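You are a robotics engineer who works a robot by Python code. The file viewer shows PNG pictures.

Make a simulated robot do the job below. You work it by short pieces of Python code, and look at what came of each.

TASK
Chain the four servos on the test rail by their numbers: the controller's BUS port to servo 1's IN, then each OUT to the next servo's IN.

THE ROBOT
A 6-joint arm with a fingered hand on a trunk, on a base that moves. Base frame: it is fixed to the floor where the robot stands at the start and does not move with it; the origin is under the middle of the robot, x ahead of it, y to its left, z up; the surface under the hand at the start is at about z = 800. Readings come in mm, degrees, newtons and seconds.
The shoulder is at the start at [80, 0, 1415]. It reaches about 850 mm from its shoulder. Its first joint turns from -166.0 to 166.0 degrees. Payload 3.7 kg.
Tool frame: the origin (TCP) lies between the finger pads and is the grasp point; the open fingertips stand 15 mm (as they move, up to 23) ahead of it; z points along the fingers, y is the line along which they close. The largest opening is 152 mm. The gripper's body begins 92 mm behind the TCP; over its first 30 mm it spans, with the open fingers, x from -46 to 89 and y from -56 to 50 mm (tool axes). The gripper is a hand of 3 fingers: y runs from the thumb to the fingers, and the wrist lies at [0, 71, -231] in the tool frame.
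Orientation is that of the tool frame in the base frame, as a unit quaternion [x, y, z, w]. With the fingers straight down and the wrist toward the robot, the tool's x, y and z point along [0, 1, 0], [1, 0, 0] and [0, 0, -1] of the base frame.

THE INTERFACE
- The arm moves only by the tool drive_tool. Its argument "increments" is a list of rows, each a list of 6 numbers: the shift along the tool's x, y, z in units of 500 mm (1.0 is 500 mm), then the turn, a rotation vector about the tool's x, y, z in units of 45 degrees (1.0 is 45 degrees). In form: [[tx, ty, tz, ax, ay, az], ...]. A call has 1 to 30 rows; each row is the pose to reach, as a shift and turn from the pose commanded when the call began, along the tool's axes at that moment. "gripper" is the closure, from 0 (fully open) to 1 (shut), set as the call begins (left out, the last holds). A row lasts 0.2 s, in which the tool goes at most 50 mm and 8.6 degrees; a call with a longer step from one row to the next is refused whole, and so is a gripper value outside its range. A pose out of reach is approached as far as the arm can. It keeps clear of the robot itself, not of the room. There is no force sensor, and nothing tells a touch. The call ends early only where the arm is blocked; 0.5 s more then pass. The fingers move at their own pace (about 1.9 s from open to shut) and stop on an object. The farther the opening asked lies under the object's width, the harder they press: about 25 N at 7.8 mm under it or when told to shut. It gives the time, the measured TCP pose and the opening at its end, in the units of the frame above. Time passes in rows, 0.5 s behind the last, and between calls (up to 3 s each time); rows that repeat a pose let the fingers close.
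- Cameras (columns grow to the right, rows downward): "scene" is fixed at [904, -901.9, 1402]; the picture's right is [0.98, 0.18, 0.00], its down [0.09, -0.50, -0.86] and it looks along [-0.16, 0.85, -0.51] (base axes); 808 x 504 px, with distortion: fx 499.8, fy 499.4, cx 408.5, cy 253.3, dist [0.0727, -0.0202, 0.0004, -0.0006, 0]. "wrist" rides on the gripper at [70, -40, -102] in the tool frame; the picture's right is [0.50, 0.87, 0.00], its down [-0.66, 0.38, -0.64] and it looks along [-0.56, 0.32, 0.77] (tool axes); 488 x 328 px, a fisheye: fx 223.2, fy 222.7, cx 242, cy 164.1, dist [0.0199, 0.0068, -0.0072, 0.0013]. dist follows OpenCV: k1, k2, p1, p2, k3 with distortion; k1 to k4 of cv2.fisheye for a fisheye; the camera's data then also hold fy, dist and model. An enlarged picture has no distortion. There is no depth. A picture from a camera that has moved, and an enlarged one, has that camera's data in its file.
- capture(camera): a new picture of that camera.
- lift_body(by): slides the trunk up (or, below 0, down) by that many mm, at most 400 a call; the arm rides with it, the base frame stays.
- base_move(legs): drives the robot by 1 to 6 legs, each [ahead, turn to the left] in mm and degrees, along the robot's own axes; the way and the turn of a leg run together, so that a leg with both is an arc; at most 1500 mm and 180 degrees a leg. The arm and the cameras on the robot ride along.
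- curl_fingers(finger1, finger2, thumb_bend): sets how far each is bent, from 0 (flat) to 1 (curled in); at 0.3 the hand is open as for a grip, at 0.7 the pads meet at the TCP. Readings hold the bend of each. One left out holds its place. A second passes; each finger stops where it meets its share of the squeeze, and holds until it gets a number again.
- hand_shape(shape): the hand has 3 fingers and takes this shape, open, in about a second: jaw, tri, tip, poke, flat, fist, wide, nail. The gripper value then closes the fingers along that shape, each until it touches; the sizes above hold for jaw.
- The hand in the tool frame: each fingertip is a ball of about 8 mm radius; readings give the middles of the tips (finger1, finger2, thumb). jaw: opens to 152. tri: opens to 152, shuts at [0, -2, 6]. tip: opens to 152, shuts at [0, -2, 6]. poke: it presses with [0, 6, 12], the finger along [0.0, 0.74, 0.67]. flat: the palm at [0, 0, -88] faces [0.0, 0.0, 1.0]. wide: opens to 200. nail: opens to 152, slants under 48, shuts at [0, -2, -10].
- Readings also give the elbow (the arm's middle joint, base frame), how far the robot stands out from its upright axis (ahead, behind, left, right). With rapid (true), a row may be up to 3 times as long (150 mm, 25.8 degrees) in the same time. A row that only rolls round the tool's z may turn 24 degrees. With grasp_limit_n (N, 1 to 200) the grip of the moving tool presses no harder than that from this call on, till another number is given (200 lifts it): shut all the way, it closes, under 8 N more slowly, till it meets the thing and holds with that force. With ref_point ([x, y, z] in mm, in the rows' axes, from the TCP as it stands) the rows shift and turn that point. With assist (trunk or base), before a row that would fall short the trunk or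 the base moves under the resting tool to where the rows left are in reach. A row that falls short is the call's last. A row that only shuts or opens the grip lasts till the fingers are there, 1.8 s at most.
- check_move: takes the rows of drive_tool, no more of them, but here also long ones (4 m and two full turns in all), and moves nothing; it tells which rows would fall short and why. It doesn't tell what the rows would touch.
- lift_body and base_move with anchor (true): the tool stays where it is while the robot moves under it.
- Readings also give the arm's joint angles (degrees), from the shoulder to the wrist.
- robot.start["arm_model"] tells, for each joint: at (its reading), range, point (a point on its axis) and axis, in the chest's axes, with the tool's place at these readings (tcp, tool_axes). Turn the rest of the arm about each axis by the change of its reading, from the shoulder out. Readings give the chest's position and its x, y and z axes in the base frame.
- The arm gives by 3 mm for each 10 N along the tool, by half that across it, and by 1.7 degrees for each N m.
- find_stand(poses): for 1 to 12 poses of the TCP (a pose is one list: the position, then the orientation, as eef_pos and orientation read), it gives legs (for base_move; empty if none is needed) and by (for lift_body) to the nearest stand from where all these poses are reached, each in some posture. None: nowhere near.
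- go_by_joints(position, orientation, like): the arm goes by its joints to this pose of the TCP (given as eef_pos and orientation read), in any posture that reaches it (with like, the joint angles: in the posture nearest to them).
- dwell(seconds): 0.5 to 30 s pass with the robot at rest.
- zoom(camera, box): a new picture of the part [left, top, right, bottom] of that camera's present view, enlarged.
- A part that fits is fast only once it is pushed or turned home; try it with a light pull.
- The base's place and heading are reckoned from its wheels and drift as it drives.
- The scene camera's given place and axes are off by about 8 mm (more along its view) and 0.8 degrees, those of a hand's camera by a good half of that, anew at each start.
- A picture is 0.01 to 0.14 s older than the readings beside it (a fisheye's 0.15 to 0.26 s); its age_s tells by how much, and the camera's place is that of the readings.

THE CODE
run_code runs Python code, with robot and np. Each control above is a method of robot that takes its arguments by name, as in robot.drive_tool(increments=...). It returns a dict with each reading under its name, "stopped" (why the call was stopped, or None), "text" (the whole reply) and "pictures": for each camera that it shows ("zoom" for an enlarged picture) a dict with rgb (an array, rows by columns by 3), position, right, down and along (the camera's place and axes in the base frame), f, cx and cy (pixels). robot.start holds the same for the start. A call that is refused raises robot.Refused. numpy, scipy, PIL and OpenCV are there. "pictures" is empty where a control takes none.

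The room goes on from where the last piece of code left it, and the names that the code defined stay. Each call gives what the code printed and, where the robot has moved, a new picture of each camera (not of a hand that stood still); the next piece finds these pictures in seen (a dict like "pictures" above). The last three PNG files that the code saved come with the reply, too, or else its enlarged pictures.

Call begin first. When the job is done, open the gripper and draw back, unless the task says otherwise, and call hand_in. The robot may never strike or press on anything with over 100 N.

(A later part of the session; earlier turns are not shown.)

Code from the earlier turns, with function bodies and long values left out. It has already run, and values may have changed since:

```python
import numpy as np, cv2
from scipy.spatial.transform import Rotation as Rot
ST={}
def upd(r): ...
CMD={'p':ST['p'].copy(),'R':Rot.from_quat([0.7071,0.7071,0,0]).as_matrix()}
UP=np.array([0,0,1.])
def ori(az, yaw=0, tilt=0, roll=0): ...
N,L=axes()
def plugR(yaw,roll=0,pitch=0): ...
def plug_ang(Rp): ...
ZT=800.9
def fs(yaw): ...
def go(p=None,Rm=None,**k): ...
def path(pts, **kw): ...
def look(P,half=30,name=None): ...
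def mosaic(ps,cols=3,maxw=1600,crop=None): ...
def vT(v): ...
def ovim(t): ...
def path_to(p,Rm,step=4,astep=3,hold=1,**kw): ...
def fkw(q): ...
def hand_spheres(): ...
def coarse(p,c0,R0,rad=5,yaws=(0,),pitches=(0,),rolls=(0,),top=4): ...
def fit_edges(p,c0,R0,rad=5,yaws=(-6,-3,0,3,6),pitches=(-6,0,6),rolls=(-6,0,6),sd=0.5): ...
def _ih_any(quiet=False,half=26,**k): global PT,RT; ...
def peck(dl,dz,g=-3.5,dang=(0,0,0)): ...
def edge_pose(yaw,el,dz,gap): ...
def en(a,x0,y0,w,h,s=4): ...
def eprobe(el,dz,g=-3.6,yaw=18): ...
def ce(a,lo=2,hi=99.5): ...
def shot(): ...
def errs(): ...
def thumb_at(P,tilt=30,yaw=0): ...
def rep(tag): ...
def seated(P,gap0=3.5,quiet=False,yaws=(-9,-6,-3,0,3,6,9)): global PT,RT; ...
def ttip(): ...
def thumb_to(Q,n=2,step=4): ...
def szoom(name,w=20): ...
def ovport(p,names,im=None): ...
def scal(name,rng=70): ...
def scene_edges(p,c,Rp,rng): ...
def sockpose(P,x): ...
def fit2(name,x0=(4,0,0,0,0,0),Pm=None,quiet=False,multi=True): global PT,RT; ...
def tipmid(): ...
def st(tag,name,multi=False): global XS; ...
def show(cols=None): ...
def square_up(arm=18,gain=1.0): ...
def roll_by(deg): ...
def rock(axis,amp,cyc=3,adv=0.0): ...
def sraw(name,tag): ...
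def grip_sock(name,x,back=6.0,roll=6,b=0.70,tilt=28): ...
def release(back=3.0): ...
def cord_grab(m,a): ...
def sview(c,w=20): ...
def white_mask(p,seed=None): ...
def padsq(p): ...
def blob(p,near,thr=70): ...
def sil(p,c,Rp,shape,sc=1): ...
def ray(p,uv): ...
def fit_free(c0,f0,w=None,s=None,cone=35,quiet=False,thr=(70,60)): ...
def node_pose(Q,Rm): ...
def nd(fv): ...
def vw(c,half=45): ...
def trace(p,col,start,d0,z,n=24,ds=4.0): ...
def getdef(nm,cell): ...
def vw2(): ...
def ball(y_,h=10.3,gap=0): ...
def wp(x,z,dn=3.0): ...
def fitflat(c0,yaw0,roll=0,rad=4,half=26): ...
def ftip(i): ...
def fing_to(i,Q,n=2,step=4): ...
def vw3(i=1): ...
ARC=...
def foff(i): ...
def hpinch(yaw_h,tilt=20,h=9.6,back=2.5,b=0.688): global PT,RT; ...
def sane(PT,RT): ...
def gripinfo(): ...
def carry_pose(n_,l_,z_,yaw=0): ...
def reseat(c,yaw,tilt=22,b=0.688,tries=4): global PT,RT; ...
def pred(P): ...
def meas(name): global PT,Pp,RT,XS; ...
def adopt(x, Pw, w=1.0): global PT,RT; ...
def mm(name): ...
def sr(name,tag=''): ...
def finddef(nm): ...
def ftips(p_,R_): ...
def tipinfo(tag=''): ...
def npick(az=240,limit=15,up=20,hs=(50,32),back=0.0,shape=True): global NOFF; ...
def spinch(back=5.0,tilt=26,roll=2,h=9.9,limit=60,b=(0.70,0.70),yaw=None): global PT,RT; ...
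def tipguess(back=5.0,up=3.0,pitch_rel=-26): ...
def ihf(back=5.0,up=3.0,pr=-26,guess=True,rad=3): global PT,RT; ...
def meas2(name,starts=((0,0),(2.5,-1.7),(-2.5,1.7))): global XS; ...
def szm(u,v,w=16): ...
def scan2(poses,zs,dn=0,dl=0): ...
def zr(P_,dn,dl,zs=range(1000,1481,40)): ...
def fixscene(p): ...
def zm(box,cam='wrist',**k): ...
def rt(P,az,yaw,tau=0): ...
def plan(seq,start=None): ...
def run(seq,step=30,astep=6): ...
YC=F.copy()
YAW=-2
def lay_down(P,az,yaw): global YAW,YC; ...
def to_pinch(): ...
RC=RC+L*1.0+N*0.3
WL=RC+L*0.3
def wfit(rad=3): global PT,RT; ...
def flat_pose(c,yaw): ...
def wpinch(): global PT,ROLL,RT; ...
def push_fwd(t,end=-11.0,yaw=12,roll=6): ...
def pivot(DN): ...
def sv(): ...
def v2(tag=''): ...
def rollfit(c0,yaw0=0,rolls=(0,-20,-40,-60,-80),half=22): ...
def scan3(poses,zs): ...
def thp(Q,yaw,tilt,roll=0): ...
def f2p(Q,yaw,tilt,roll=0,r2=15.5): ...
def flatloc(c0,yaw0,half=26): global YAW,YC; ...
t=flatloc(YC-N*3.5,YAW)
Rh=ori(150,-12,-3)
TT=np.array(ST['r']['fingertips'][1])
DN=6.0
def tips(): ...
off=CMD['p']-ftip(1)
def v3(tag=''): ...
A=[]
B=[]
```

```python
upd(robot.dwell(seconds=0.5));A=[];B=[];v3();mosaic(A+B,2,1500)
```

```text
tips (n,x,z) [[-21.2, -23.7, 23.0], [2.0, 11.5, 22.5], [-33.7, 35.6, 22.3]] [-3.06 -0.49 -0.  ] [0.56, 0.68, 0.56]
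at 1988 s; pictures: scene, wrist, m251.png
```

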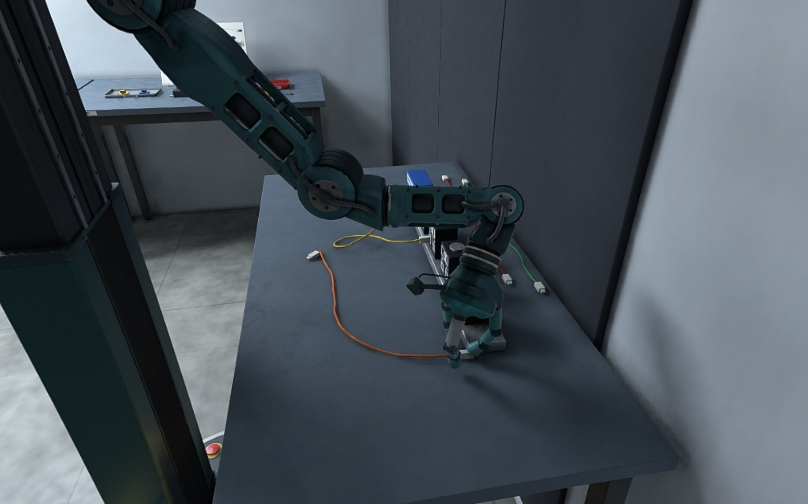

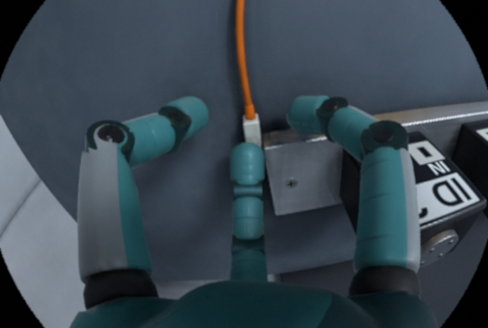

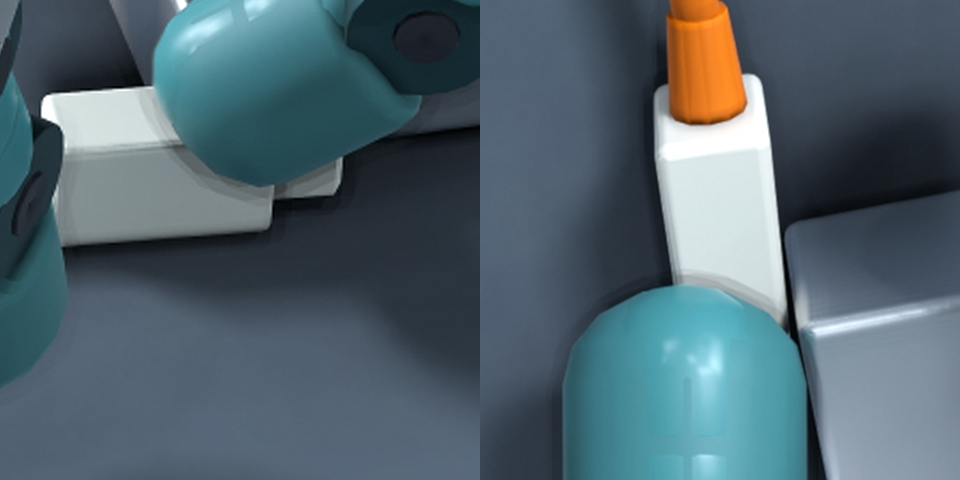

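```python
def rot_about(i,Q,Rm,n=10,hold=2):
    tt=np.array(ST['r']['fingertips'][i]);e=ST['p']-CMD['p'];Q0=CMD['p']+CMD['R']@tt;R0=CMD['R'].copy();rv=Rot.from_matrix(Rm@R0.T).as_rotvec();dQ=Q-ftip(i)
    pts=[]
    for k in range(1,n+1):
        R_=Rot.from_rotvec(rv*k/n).as_matrix()@R0;pts.append((Q0+dQ*k/n-R_@tt,R_))
    path(pts+[pts[-1]]*hold)
path_to(CMD['p']+L*1.5-UP*0.8,CMD['R'],step=0.8)
upd(robot.curl_fingers(finger1=0.615,thumb_bend=0.63));tips()
A=[];B=[];v3('closer')
rot_about(1,wp(9.5,21.7,3.0),ori(150,-4,24),n=12);v3('tilted');mosaic(A+B,2,1500)
```

```text
tips (n,x,z) [[-17.8, -17.4, 23.0], [4.9, 10.5, 23.6], [-25.0, 23.8, 23.0]] [-2.76  0.69  1.9 ] [0.61, 0.67, 0.63]
closer tips (n,x,z) [[-17.8, -17.4, 23.0], [4.9, 10.5, 23.6], [-25.0, 23.8, 23.0]] [-2.76  0.69  1.9 ] [0.61, 0.67, 0.63]
tilted tips (n,x,z) [[-19.1, -15.1, 8.7], [2.2, 9.0, 19.8], [-20.6, 26.7, 9.6]] [-1.95  1.13  2.38] [0.61, 0.68, 0.63]
at 1994 s; pictures: scene, wrist, m252.png
```

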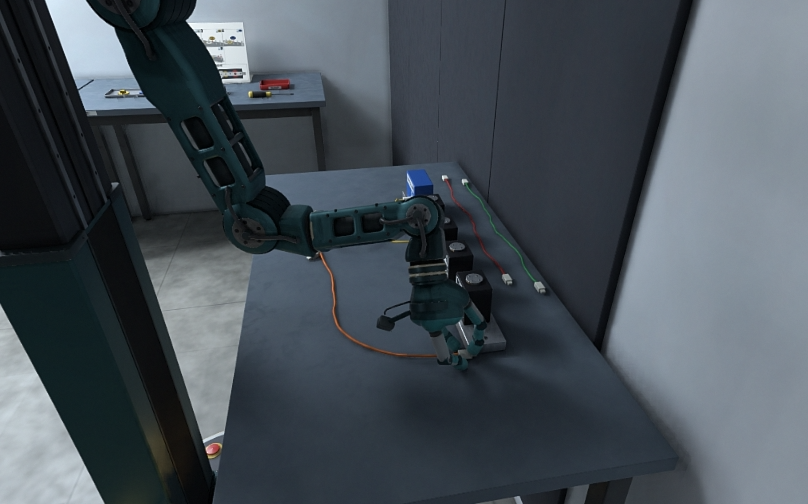

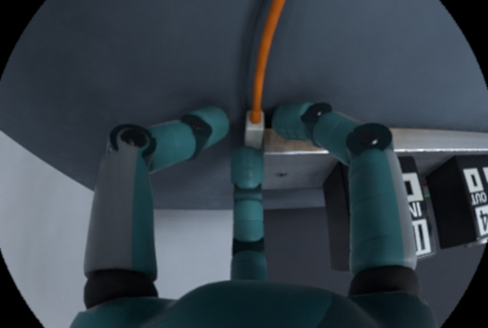

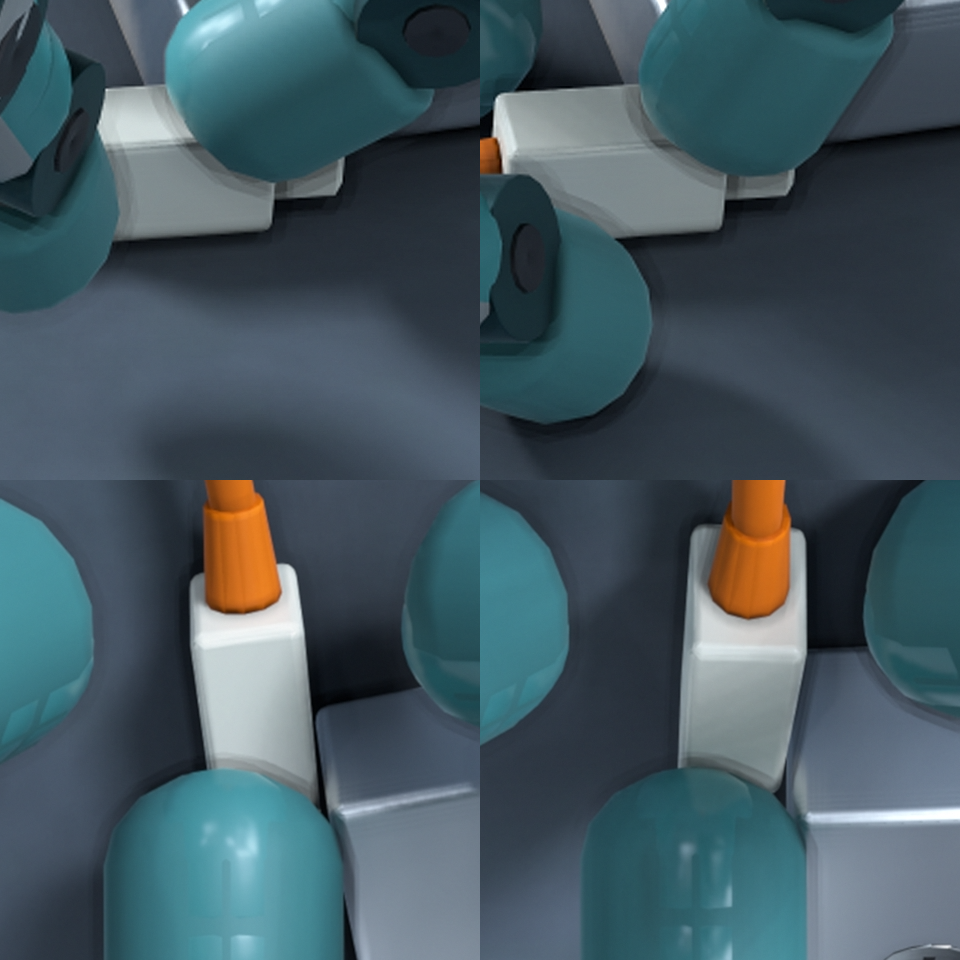

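```python
A=[];B=[]
upd(robot.curl_fingers(finger1=0.645,thumb_bend=0.685));upd(robot.dwell(seconds=0.5));v3('flank')
upd(robot.curl_fingers(finger2=0.55));upd(robot.dwell(seconds=0.5));v3('f2 off');mosaic(A+B,2,1500)
```

```text
flank tips (n,x,z) [[-17.4, -11.3, 9.8], [2.1, 8.9, 19.8], [-15.7, 17.5, 12.1]] [-2.04  1.17  2.38] [0.64, 0.68, 0.68]
f2 off tips (n,x,z) [[-18.2, -9.6, 8.7], [21.9, 10.5, 29.0], [-17.7, 18.8, 11.5]] [-3.95 -0.12  1.78] [0.64, 0.55, 0.68]
at 1997 s; pictures: scene, wrist, m253.png
```

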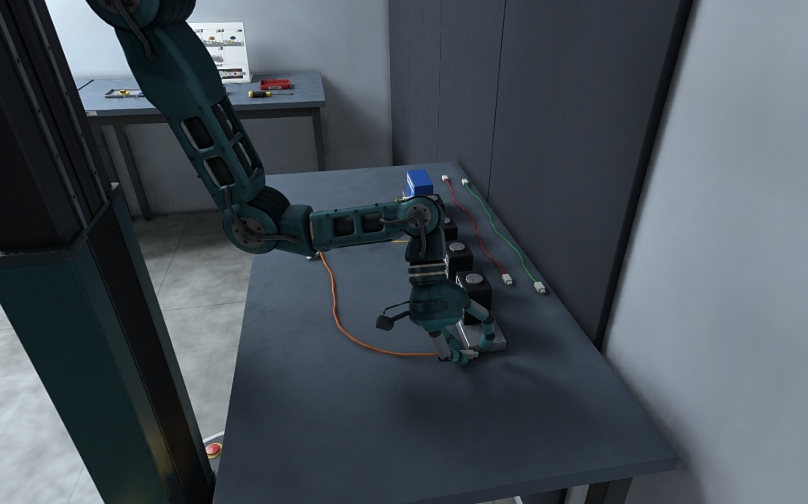

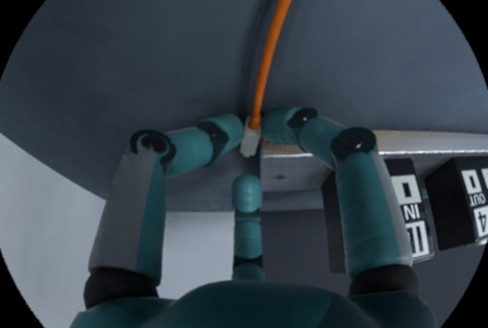

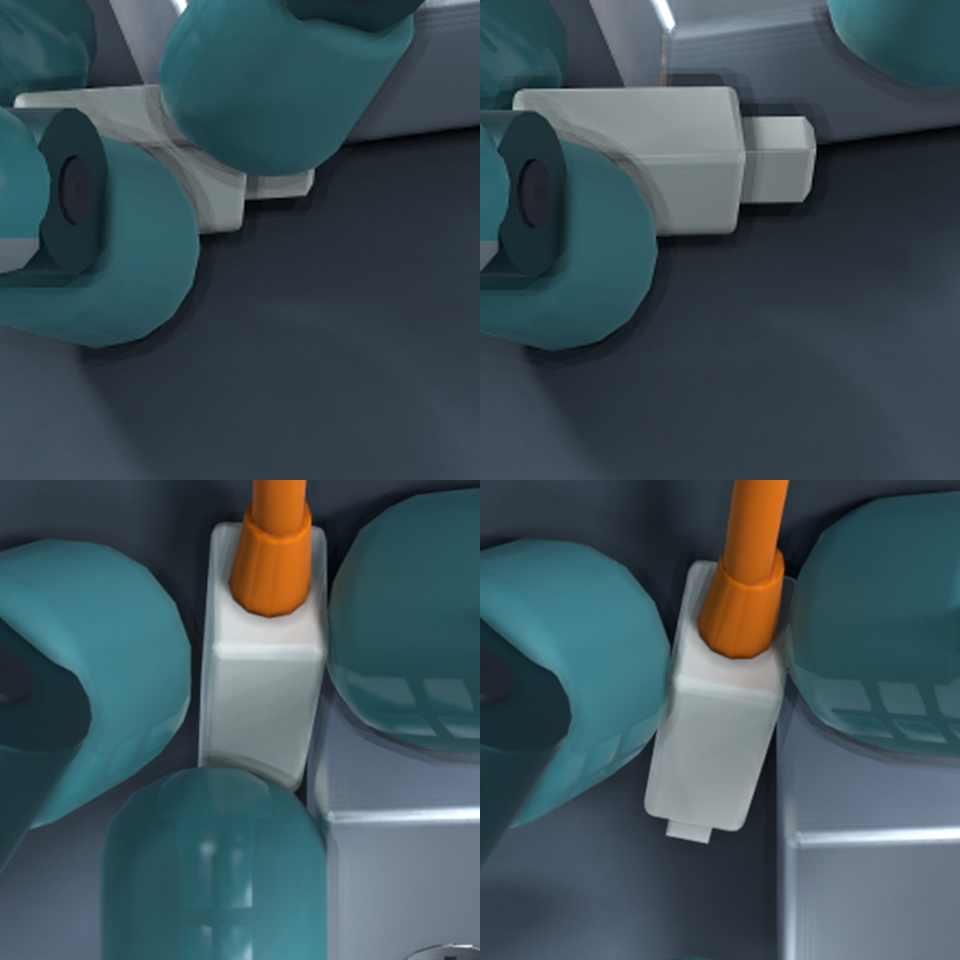

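```python
A=[];B=[]
path_to(CMD['p']+N*4.2+L*0.8-UP*0.5,CMD['R'],step=1.0,hold=1,grasp_limit_n=25);v3('fwd')
upd(robot.curl_fingers(finger2=0.0));upd(robot.dwell(seconds=1.0))
upd(robot.curl_fingers(finger1=0.685,thumb_bend=0.69));upd(robot.dwell(seconds=0.5));v3('pinch');mosaic(A+B,2,1500)
```

```text
fwd tips (n,x,z) [[-15.2, -12.3, 9.7], [27.0, 8.9, 28.5], [-10.4, 15.0, 11.7]] [-2.99  0.7   1.78] [0.64, 0.55, 0.69]
pinch tips (n,x,z) [[-9.7, -1.8, 9.7], [89.5, 13.4, 76.0], [-10.5, 15.0, 8.4]] [-3.08  0.74  1.28] [0.68, 0.04, 0.7]
at 2004 s; pictures: scene, wrist, m254.png
```

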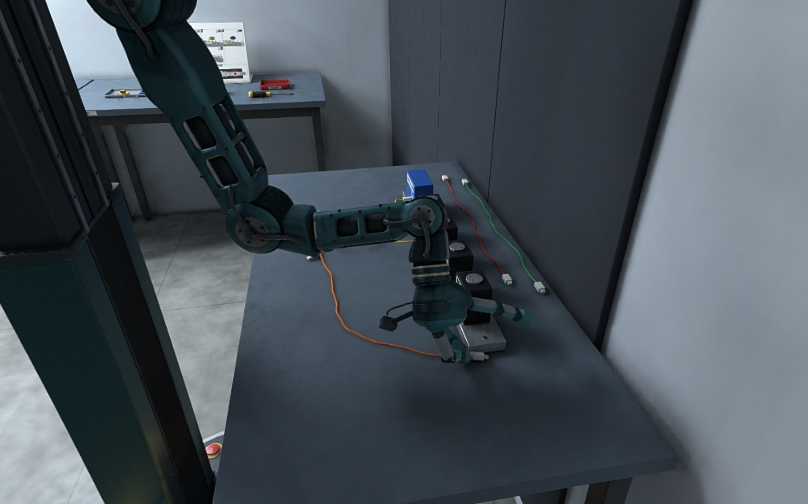

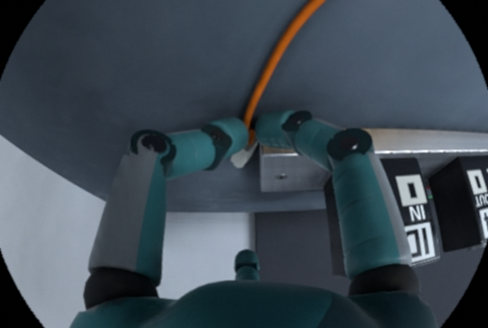

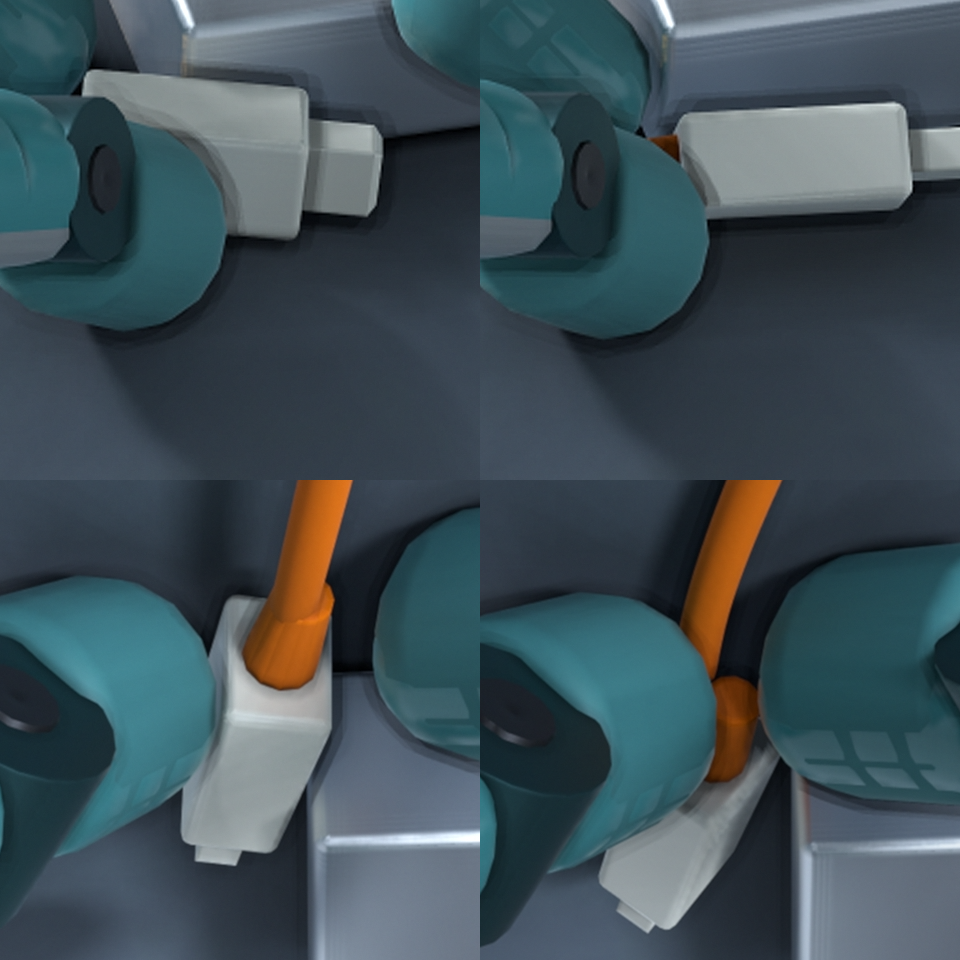

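```python
upd(robot.curl_fingers(finger1=0.6,thumb_bend=0.6));upd(robot.dwell(seconds=0.5))
go(CMD['p']+UP*20-N*3,step=5,hold=2,quiet=True)
p=look(wp(12,6,12),30);mosaic([p,sview(RC-L*9+N*8,20)],2,1400)
```

```text
at 2008 s; pictures: scene, wrist, m255.png
```

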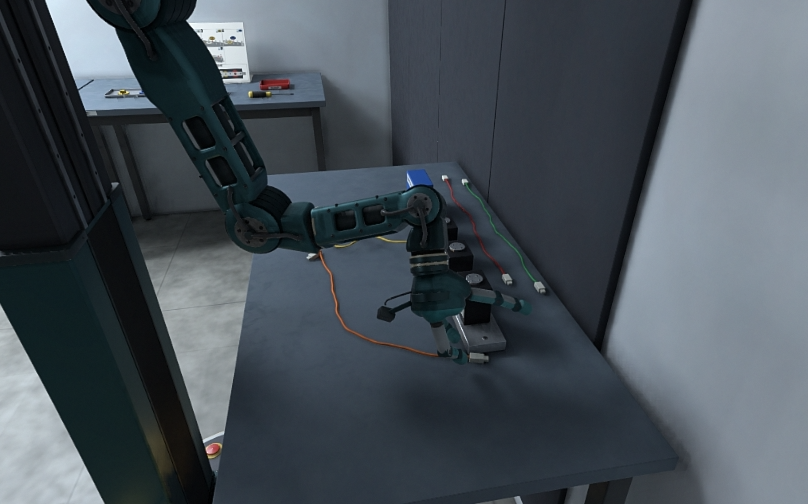

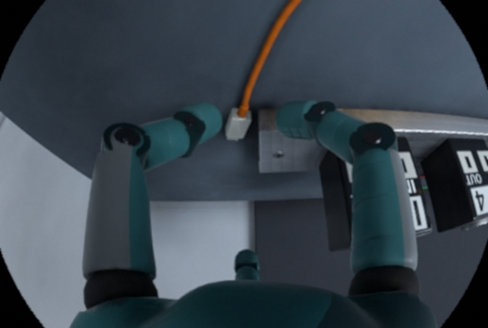

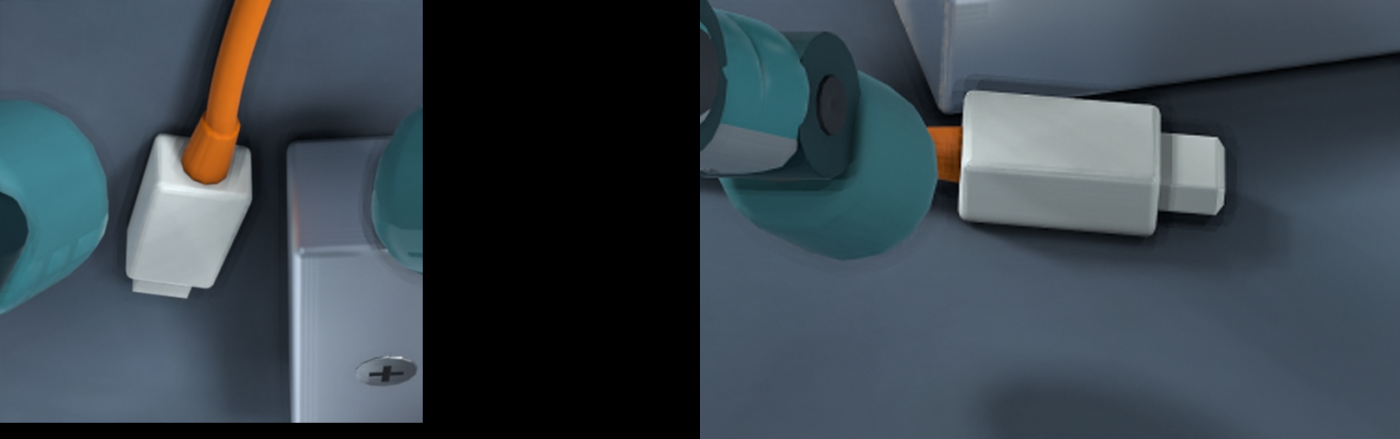

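```python
def nose_back(target=-2.0,f1=0.0,tol=1.2):
    Rh=ori(150,0,2)
    go(wp(24,44,0)+UP*0,Rh,step=8,quiet=True)
    upd(robot.curl_fingers(finger1=f1,finger2=0.55,thumb_bend=0.0));upd(robot.dwell(seconds=2.0));TT=np.array(ST['r']['fingertips'][1])
    go(wp(20,26,(YC-WL)@N+36)-Rh@TT,Rh,step=8,hold=1,quiet=True)
    for k in range(4):
        t=flatloc(YC,YAW);d=(YC-RC)@N-target
        if d<tol: break
        d=min(d,14);nose=YC+fs(YAW)[0]*20;x_=-(nose-WL)@L+(1.0 if YAW<-4 else 0);x_=max(x_,11.5);n_=(nose-WL)@N
        fing_to(1,wp(x_,9.4,n_+11.5),2);off=CMD['p']-ftip(1)
        dx=np.tan(np.radians(-YAW))*d*0.8
        path_to(wp(max(x_-dx,11),9.4,n_+6.3-d)+off,Rh,step=2.5);path_to(CMD['p']+N*6+UP*3,Rh,step=3,hold=2)
        globals()['YC']=YC-N*d
    go(CMD['p']+UP*20-L*5,step=6,hold=1,quiet=True);return t
t=flatloc(wp(14,5,13),-14)
t=nose_back(-2.0);mosaic([ovim(t),sview(RC-L*9,20)],2,1400)
```

```text
plug-RC [ 12.4  -15.5    4.93] on table [ 11.64 -15.42   5.5 ] [-17.97  -0.24  -1.07] score 180
plug-RC [ 13.47 -15.18   6.27] on table [ 13.95 -15.13   5.5 ] [-17.23   2.06  -2.62] score 178
finger at [-0.82 -0.26  0.02] [-31.9, 18.1, 6.1]
plug-RC [  2.05 -14.23   6.37] on table [  2.68 -14.18   5.5 ] [-13.86   1.69  -2.27] score 165
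finger at [-0.06 -0.85  1.42] [-32.2, 17.8, 5.9]
plug-RC [ -2.66 -13.77   4.73] on table [ -3.2  -13.82   5.5 ] [-13.56  -0.27  -0.87] score 200
at 2024 s; pictures: scene, wrist, m256.png
```

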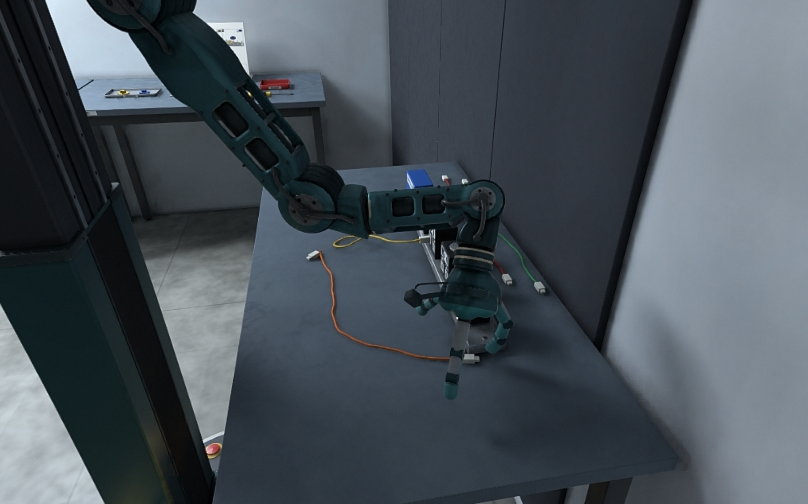

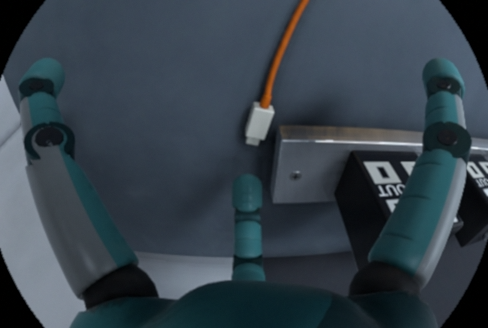

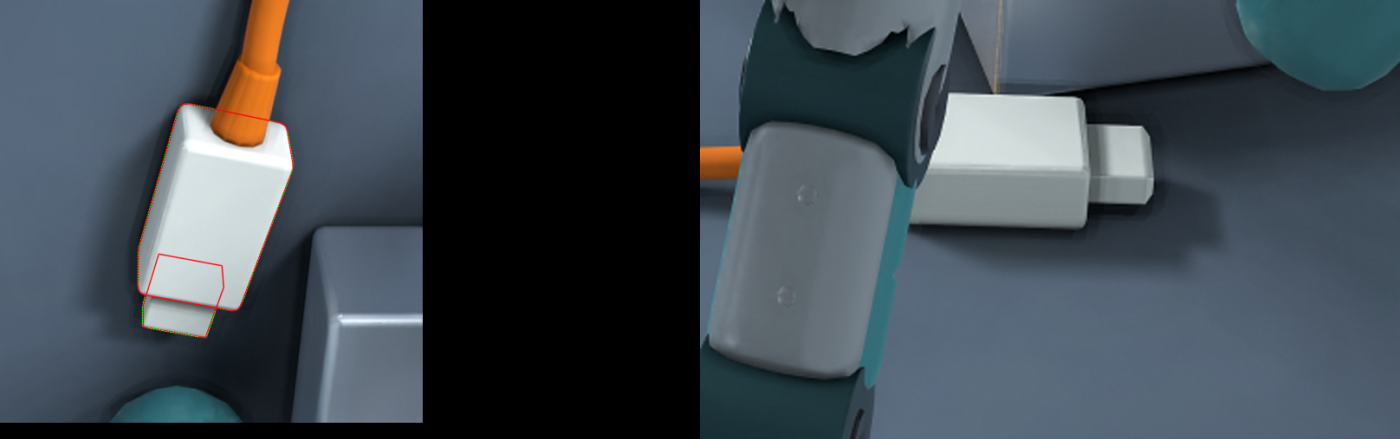

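```python
def piv_prep(b2=0.672):
    go(wp(24,40,-10),ori(150,-12,0),step=8,quiet=True)
    upd(robot.curl_fingers(finger1=0.3,finger2=0.6,thumb_bend=0.3));upd(robot.dwell(seconds=0.6));upd(robot.curl_fingers(finger1=0.55,finger2=b2,thumb_bend=0.56));upd(robot.dwell(seconds=1.0))
def piv_go(DN,xc):
    Rh=ori(150,-12,-3);TT=np.array(ST['r']['fingertips'][1]);x0=xc+20.5
    go(wp(x0+1,28,DN)-Rh@TT,Rh,step=6,hold=1,quiet=True);fing_to(1,wp(x0,14,DN),1);fing_to(1,wp(x0,9.5,DN),2);off=CMD['p']-ftip(1)
    pre=[(x_,9.4) for x_ in np.arange(x0-3,22.5,-3)]
    path([(wp(x_,z_,DN)+off,Rh) for x_,z_ in pre+ARC[:11]+[(10.4,20.6),(9.6,20.4)]+[(9.6,20.4)]*3]);upd(robot.dwell(seconds=0.5))
piv_prep();piv_go(4.0,13.8);A=[];B=[];v3('up');mosaic(A+B,2,1500)
```

```text
finger at [ 0.16 -1.    0.09] [-12.2, 6.7, 5.4]
finger at [-0.17  0.52  0.16] [-12.2, 6.7, 5.4]
up tips (n,x,z) [[-20.8, -20.3, 21.5], [4.5, 18.1, 18.6], [-33.6, 40.8, 22.1]] [-4.09 -7.97 -0.04] [0.55, 0.66, 0.56]
at 2037 s; pictures: scene, wrist, m257.png
```

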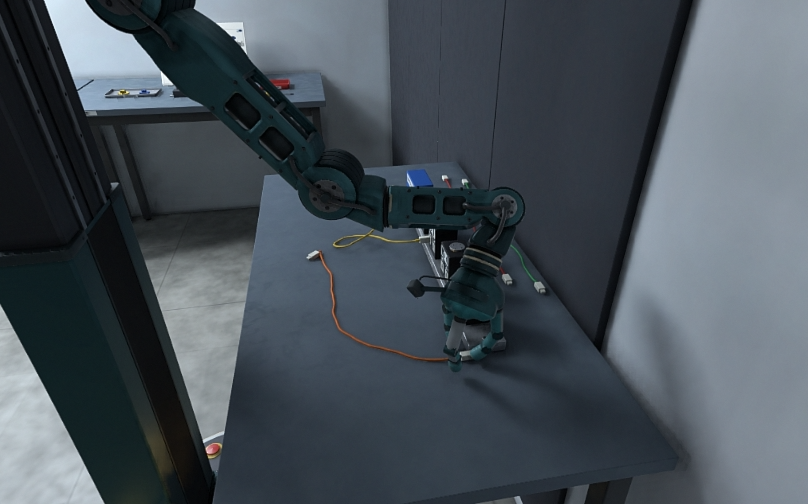

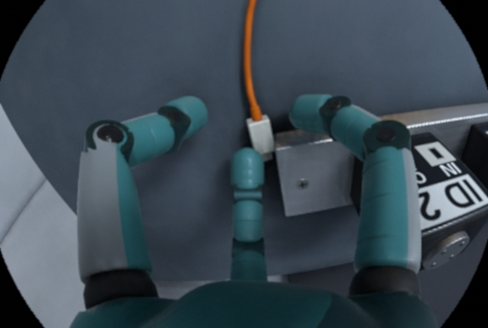

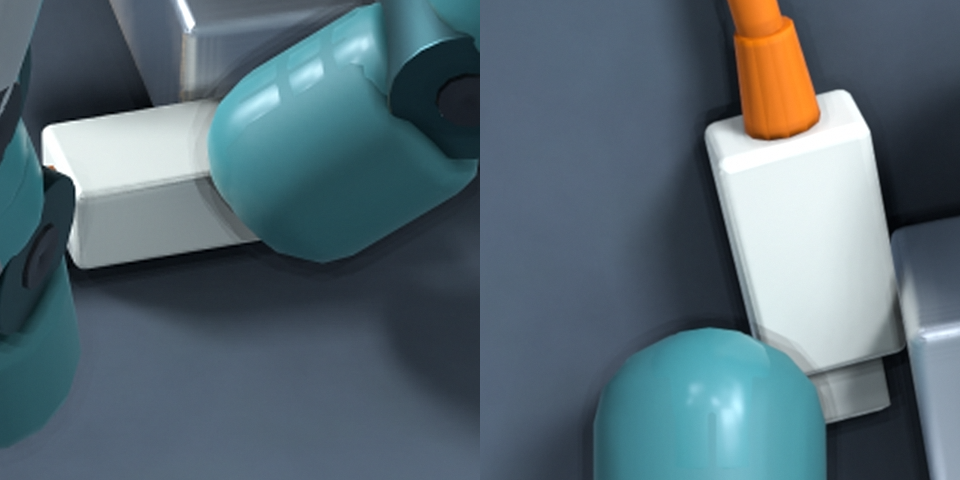

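```python
path_to(CMD['p']-L*14,CMD['R'],step=3,hold=1);path_to(CMD['p']-L*4+UP*8+N*8,CMD['R'],step=3,hold=3);tips()
t=flatloc(wp(9,5,-4),0);mosaic([ovim(t),sview(RC-L*9,20)],2,1400)
```

```text
tips (n,x,z) [[-12.0, -11.0, 30.5], [11.0, 26.2, 27.6], [-24.1, 50.3, 30.1]] [-2.96  0.73  0.46] [0.55, 0.67, 0.56]
plug-RC [-1.16 -9.1   6.81] on table [-0.54 -9.06  5.5 ] [-3.96 -0.5  -2.18] score 140
at 2040 s; pictures: scene, wrist, m258.png
```

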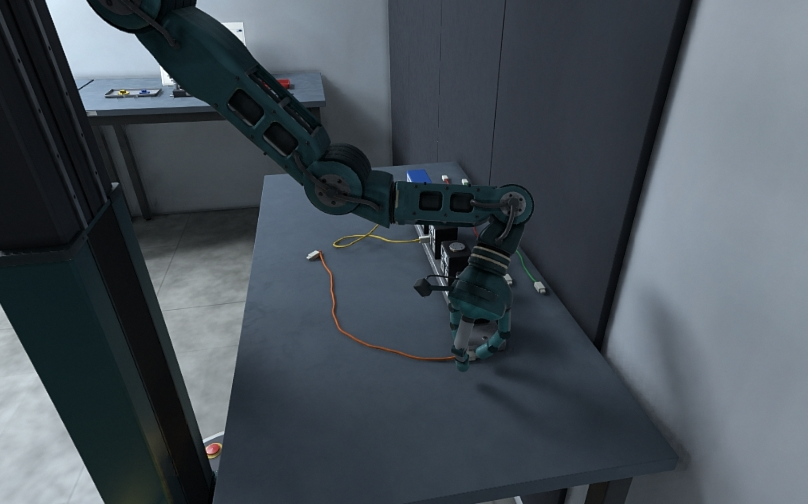

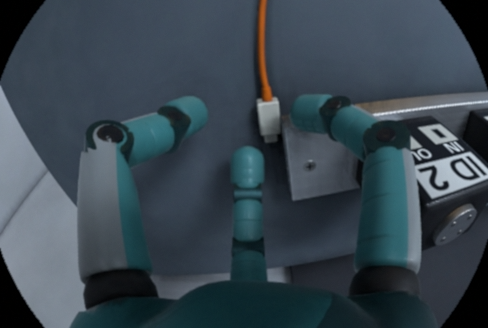

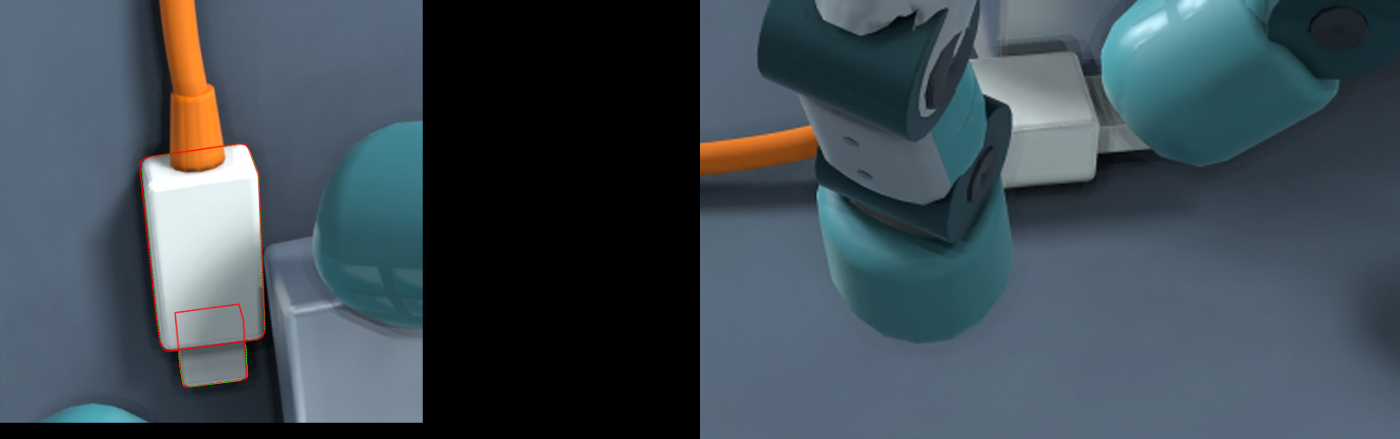

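```python
def piv_go(DN,xc,z0=10.3):
    Rh=ori(150,-12,-3);TT=np.array(ST['r']['fingertips'][1]);x0=xc+19.5
    go(wp(x0+1,26,DN)-Rh@TT,Rh,step=6,hold=1,quiet=True);fing_to(1,wp(x0,14,DN),1);fing_to(1,wp(x0,z0,DN),2);off=CMD['p']-ftip(1)
    pre=[(x_,z0) for x_ in np.arange(x0-3,19,-3)]+[(17.3,z0)]
    arc=[(17,z0+1.6),(16.7,13.6),(16.2,15.3),(15.6,16.8),(14.8,18.2),(13.9,19.4),(12.9,20.3),(11.8,20.9)]
    path([(wp(x_,z_,DN)+off,Rh) for x_,z_ in pre+arc+[arc[-1]]*2])
    if errs()[0][1]<-4.5:
        print('JAM',errs()[0]);path_to(CMD['p']-L*12,CMD['R'],step=4,hold=1);return False
    upd(robot.dwell(seconds=0.5));return True
ok=piv_go(5.5,9);A=[];B=[];v3('up');mosaic(A+B,2,1500)
```

```text
finger at [ 0.61  0.72 -0.92] [-10.6, 6.7, 6.6]
finger at [-1.21  1.01  2.08] [-10.6, 6.7, 6.6]
JAM [-2.46 -6.69  1.66]
up tips (n,x,z) [[-16.8, -14.7, 23.6], [7.1, 22.7, 21.0], [-28.8, 46.5, 23.2]] [-2.29  0.83  1.06] [0.55, 0.68, 0.56]
at 2048 s; pictures: scene, wrist, m259.png
```

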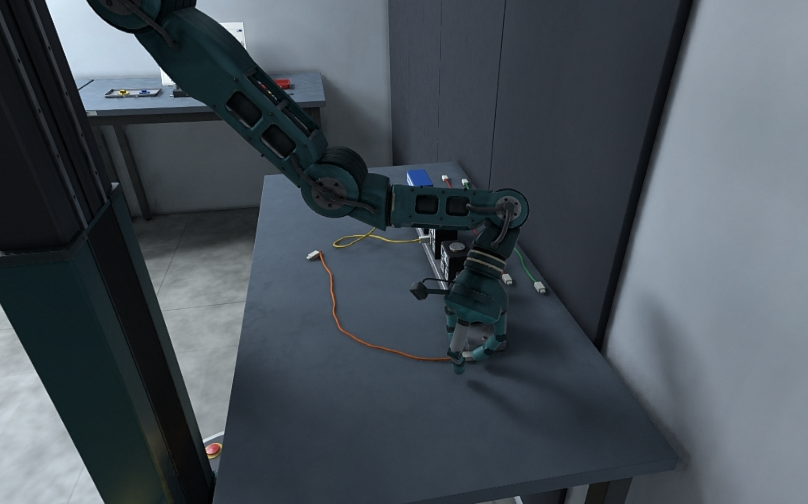

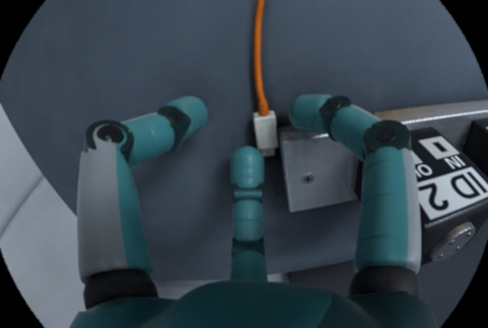

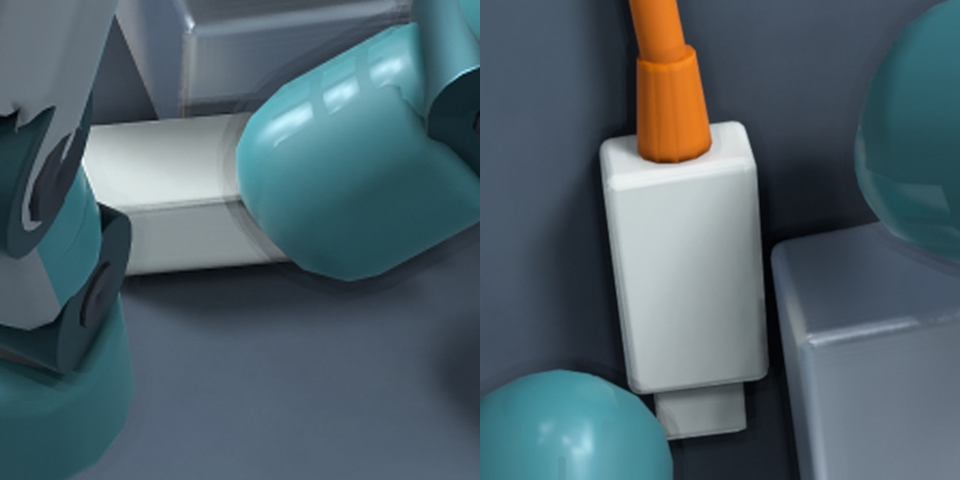

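```python
go(CMD['p']-L*8+UP*6+N*6,step=4,quiet=True)
upd(robot.curl_fingers(finger2=0.6));upd(robot.curl_fingers(finger2=0.66));upd(robot.dwell(seconds=0.5));print(ST['r']['fingertips'])
t=flatloc(wp(9,5,-1),-4)
nc=(YC-WL)@N;xc=-(YC-WL)@L
ok=piv_go(nc+2.5,xc,9.8);A=[];B=[];v3('up');mosaic(A+B,2,1500)
```

```text
[[31.5, 18.8, 5.2], [-13.3, 7.7, 5.6], [-0.5, -34.8, 5.5]]
plug-RC [ 0.26 -8.69  5.87] on table [ 0.43 -8.67  5.5 ] [-3.5   0.58 -1.51] score 200
finger at [-0.07  0.29  1.14] [-13.3, 7.7, 5.6]
finger at [ 0.03 -0.82 -0.16] [-13.3, 7.7, 5.6]
up tips (n,x,z) [[-23.1, -26.5, 25.6], [4.9, 12.2, 22.6], [-35.1, 34.8, 25.0]] [-2.82  0.02  2.47] [0.55, 0.65, 0.56]
at 2059 s; pictures: scene, wrist, m260.png
```

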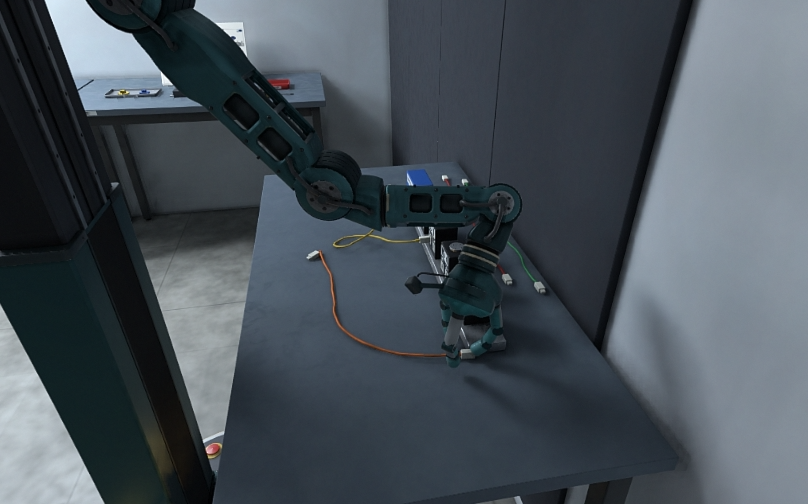

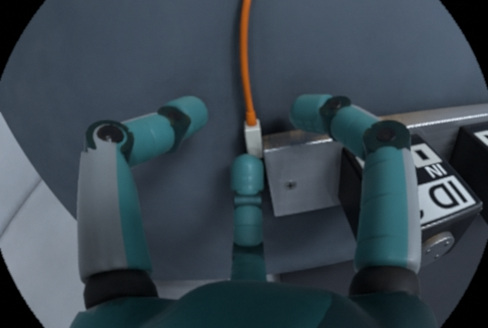

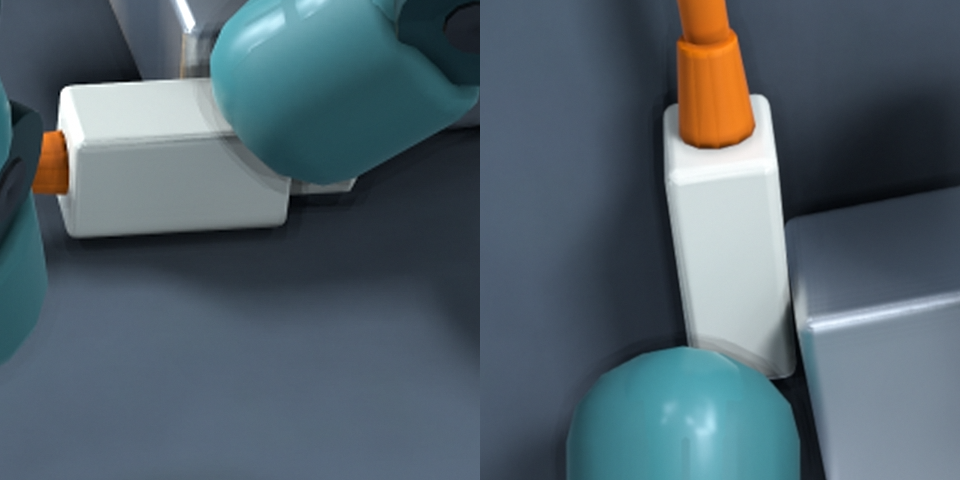

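```python
A=[];B=[]
path_to(CMD['p']+L*1.2+UP*0.5,CMD['R'],step=0.8)
upd(robot.curl_fingers(finger1=0.615,finger2=0.68,thumb_bend=0.63));upd(robot.dwell(seconds=0.5));v3('closer');mosaic(A+B,2,1500)
```

```text
closer tips (n,x,z) [[-18.5, -17.7, 23.5], [-4.0, 8.3, 22.3], [-26.7, 23.5, 23.4]] [-2.35  0.57  1.27] [0.61, 0.7, 0.63]
at 2062 s; pictures: scene, wrist, m261.png
```

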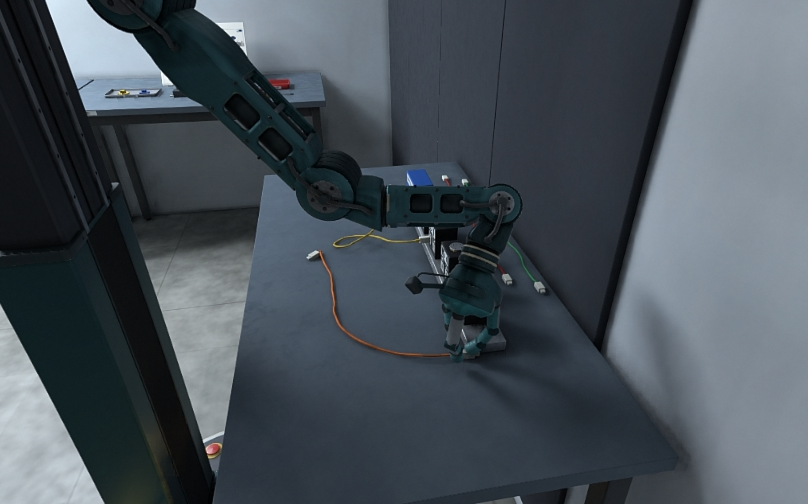

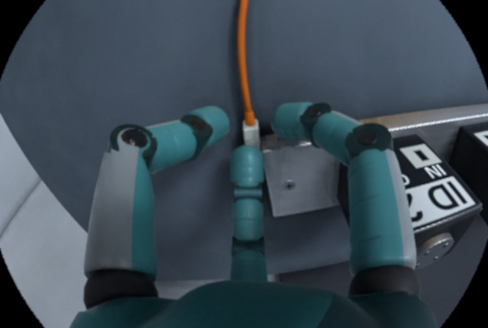

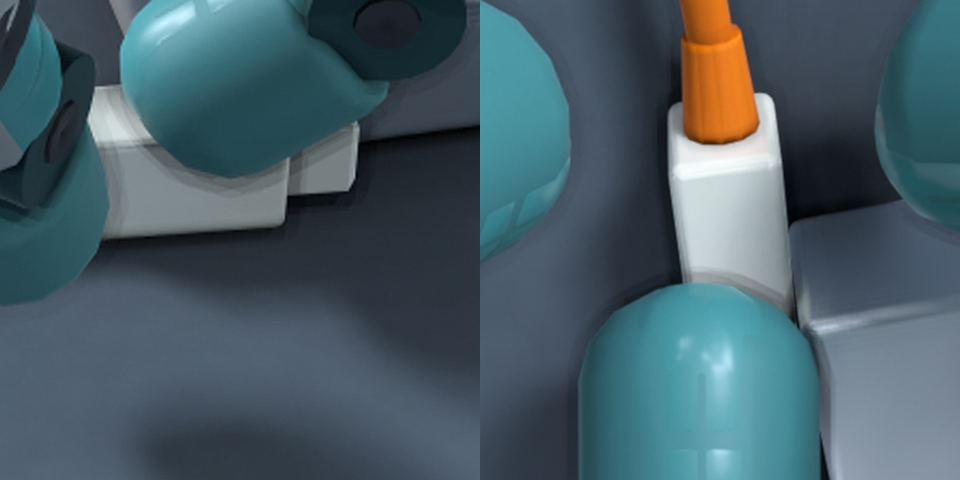

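```python
A=[];B=[]
path_to(CMD['p']+N*6+UP*0.3,CMD['R'],step=3,hold=3);v3('fwd');mosaic(A+B,2,1500)
```

```text
fwd tips (n,x,z) [[-12.7, -18.0, 23.0], [3.8, 8.6, 23.1], [-20.9, 23.2, 22.9]] [-2.54  0.86  0.37] [0.61, 0.69, 0.63]
at 2063 s; pictures: scene, wrist, m262.png
```

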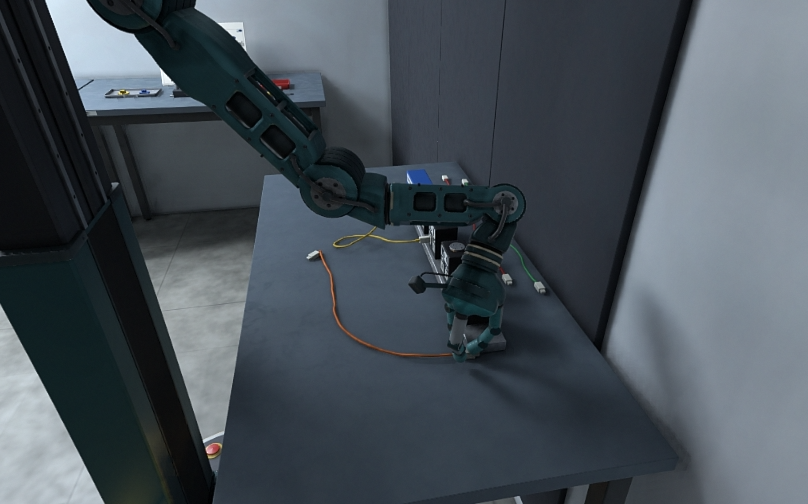

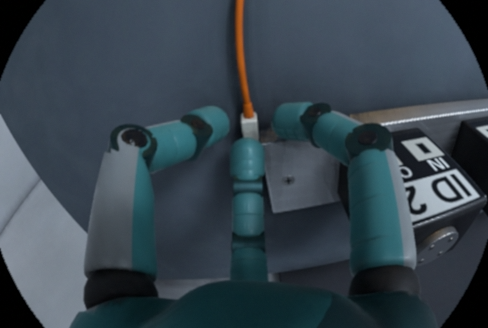

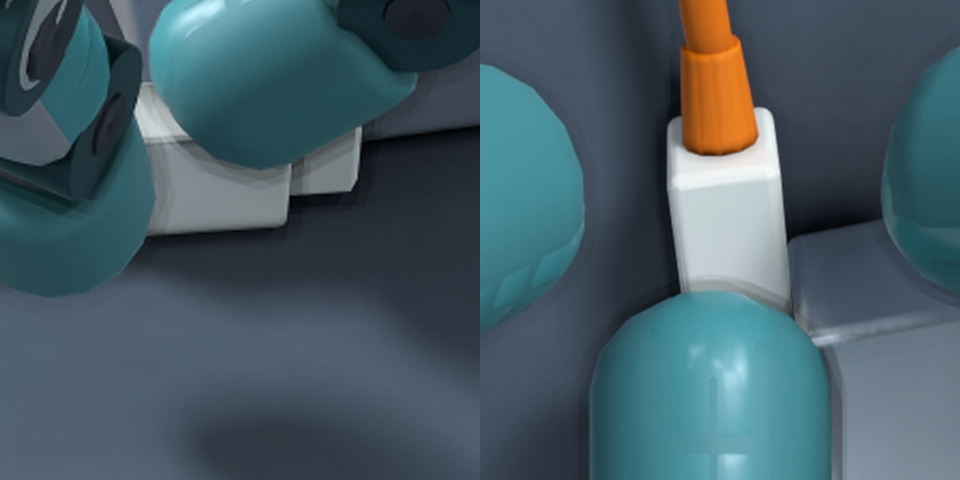

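```python
A=[];B=[]
path_to(CMD['p']+N*3,CMD['R'],step=3,hold=1)
Q=ftip(1)-UP*1.8-N*1.0;print(vT(Q-WL))
rot_about(1,Q,ori(150,-3,27),n=12,hold=3);v3('tilted');mosaic(A+B,2,1500)
```

```text
[ 2.56 -7.91 20.43]
tilted tips (n,x,z) [[-12.6, -14.2, 11.1], [7.2, 9.6, 22.3], [-14.3, 27.7, 11.5]] [-2.79 -0.18  0.12] [0.61, 0.68, 0.63]
at 2068 s; pictures: scene, wrist, m263.png
```

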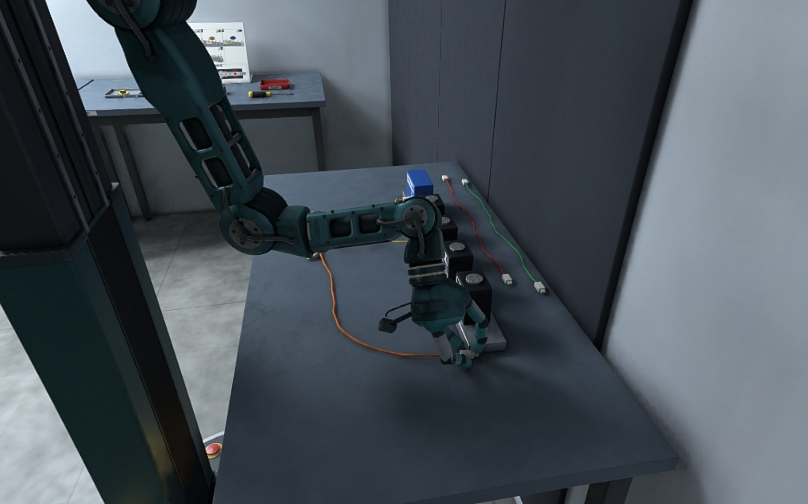

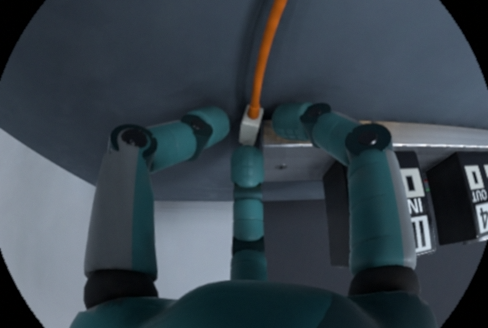

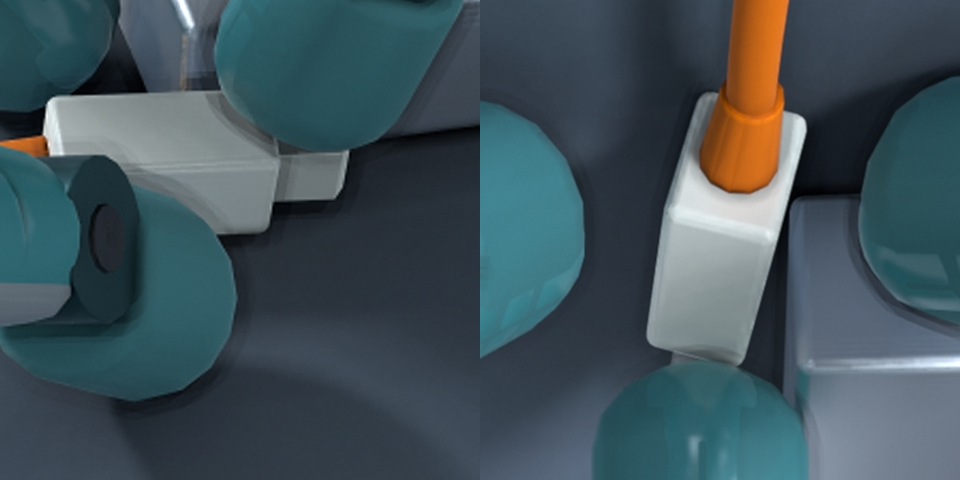

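```python
A=[];B=[]
upd(robot.curl_fingers(thumb_bend=0.665));v3('chock')
path_to(CMD['p']-N*2.5-UP*1.5+L*1.0,CMD['R'],step=1.0,hold=1,grasp_limit_n=60);v3('back')
upd(robot.curl_fingers(finger1=0.70,thumb_bend=0.70));upd(robot.dwell(seconds=0.8));v3('pinch');mosaic(A+B,3,1500)
```

```text
chock tips (n,x,z) [[-12.7, -14.3, 11.0], [7.1, 9.5, 22.1], [-10.4, 22.5, 13.1]] [-2.88 -0.15  0.02] [0.61, 0.68, 0.66]
back tips (n,x,z) [[-15.2, -14.7, 10.1], [4.0, 8.7, 20.6], [-13.0, 22.0, 12.2]] [-2.98 -0.66  0.62] [0.61, 0.68, 0.66]
pinch tips (n,x,z) [[-11.7, -5.4, 9.6], [4.6, 8.3, 25.1], [-10.8, 16.2, 17.6]] [-3.87 -1.28  3.02] [0.64, 0.68, 0.69]
at 2072 s; pictures: scene, wrist, m264.png
```

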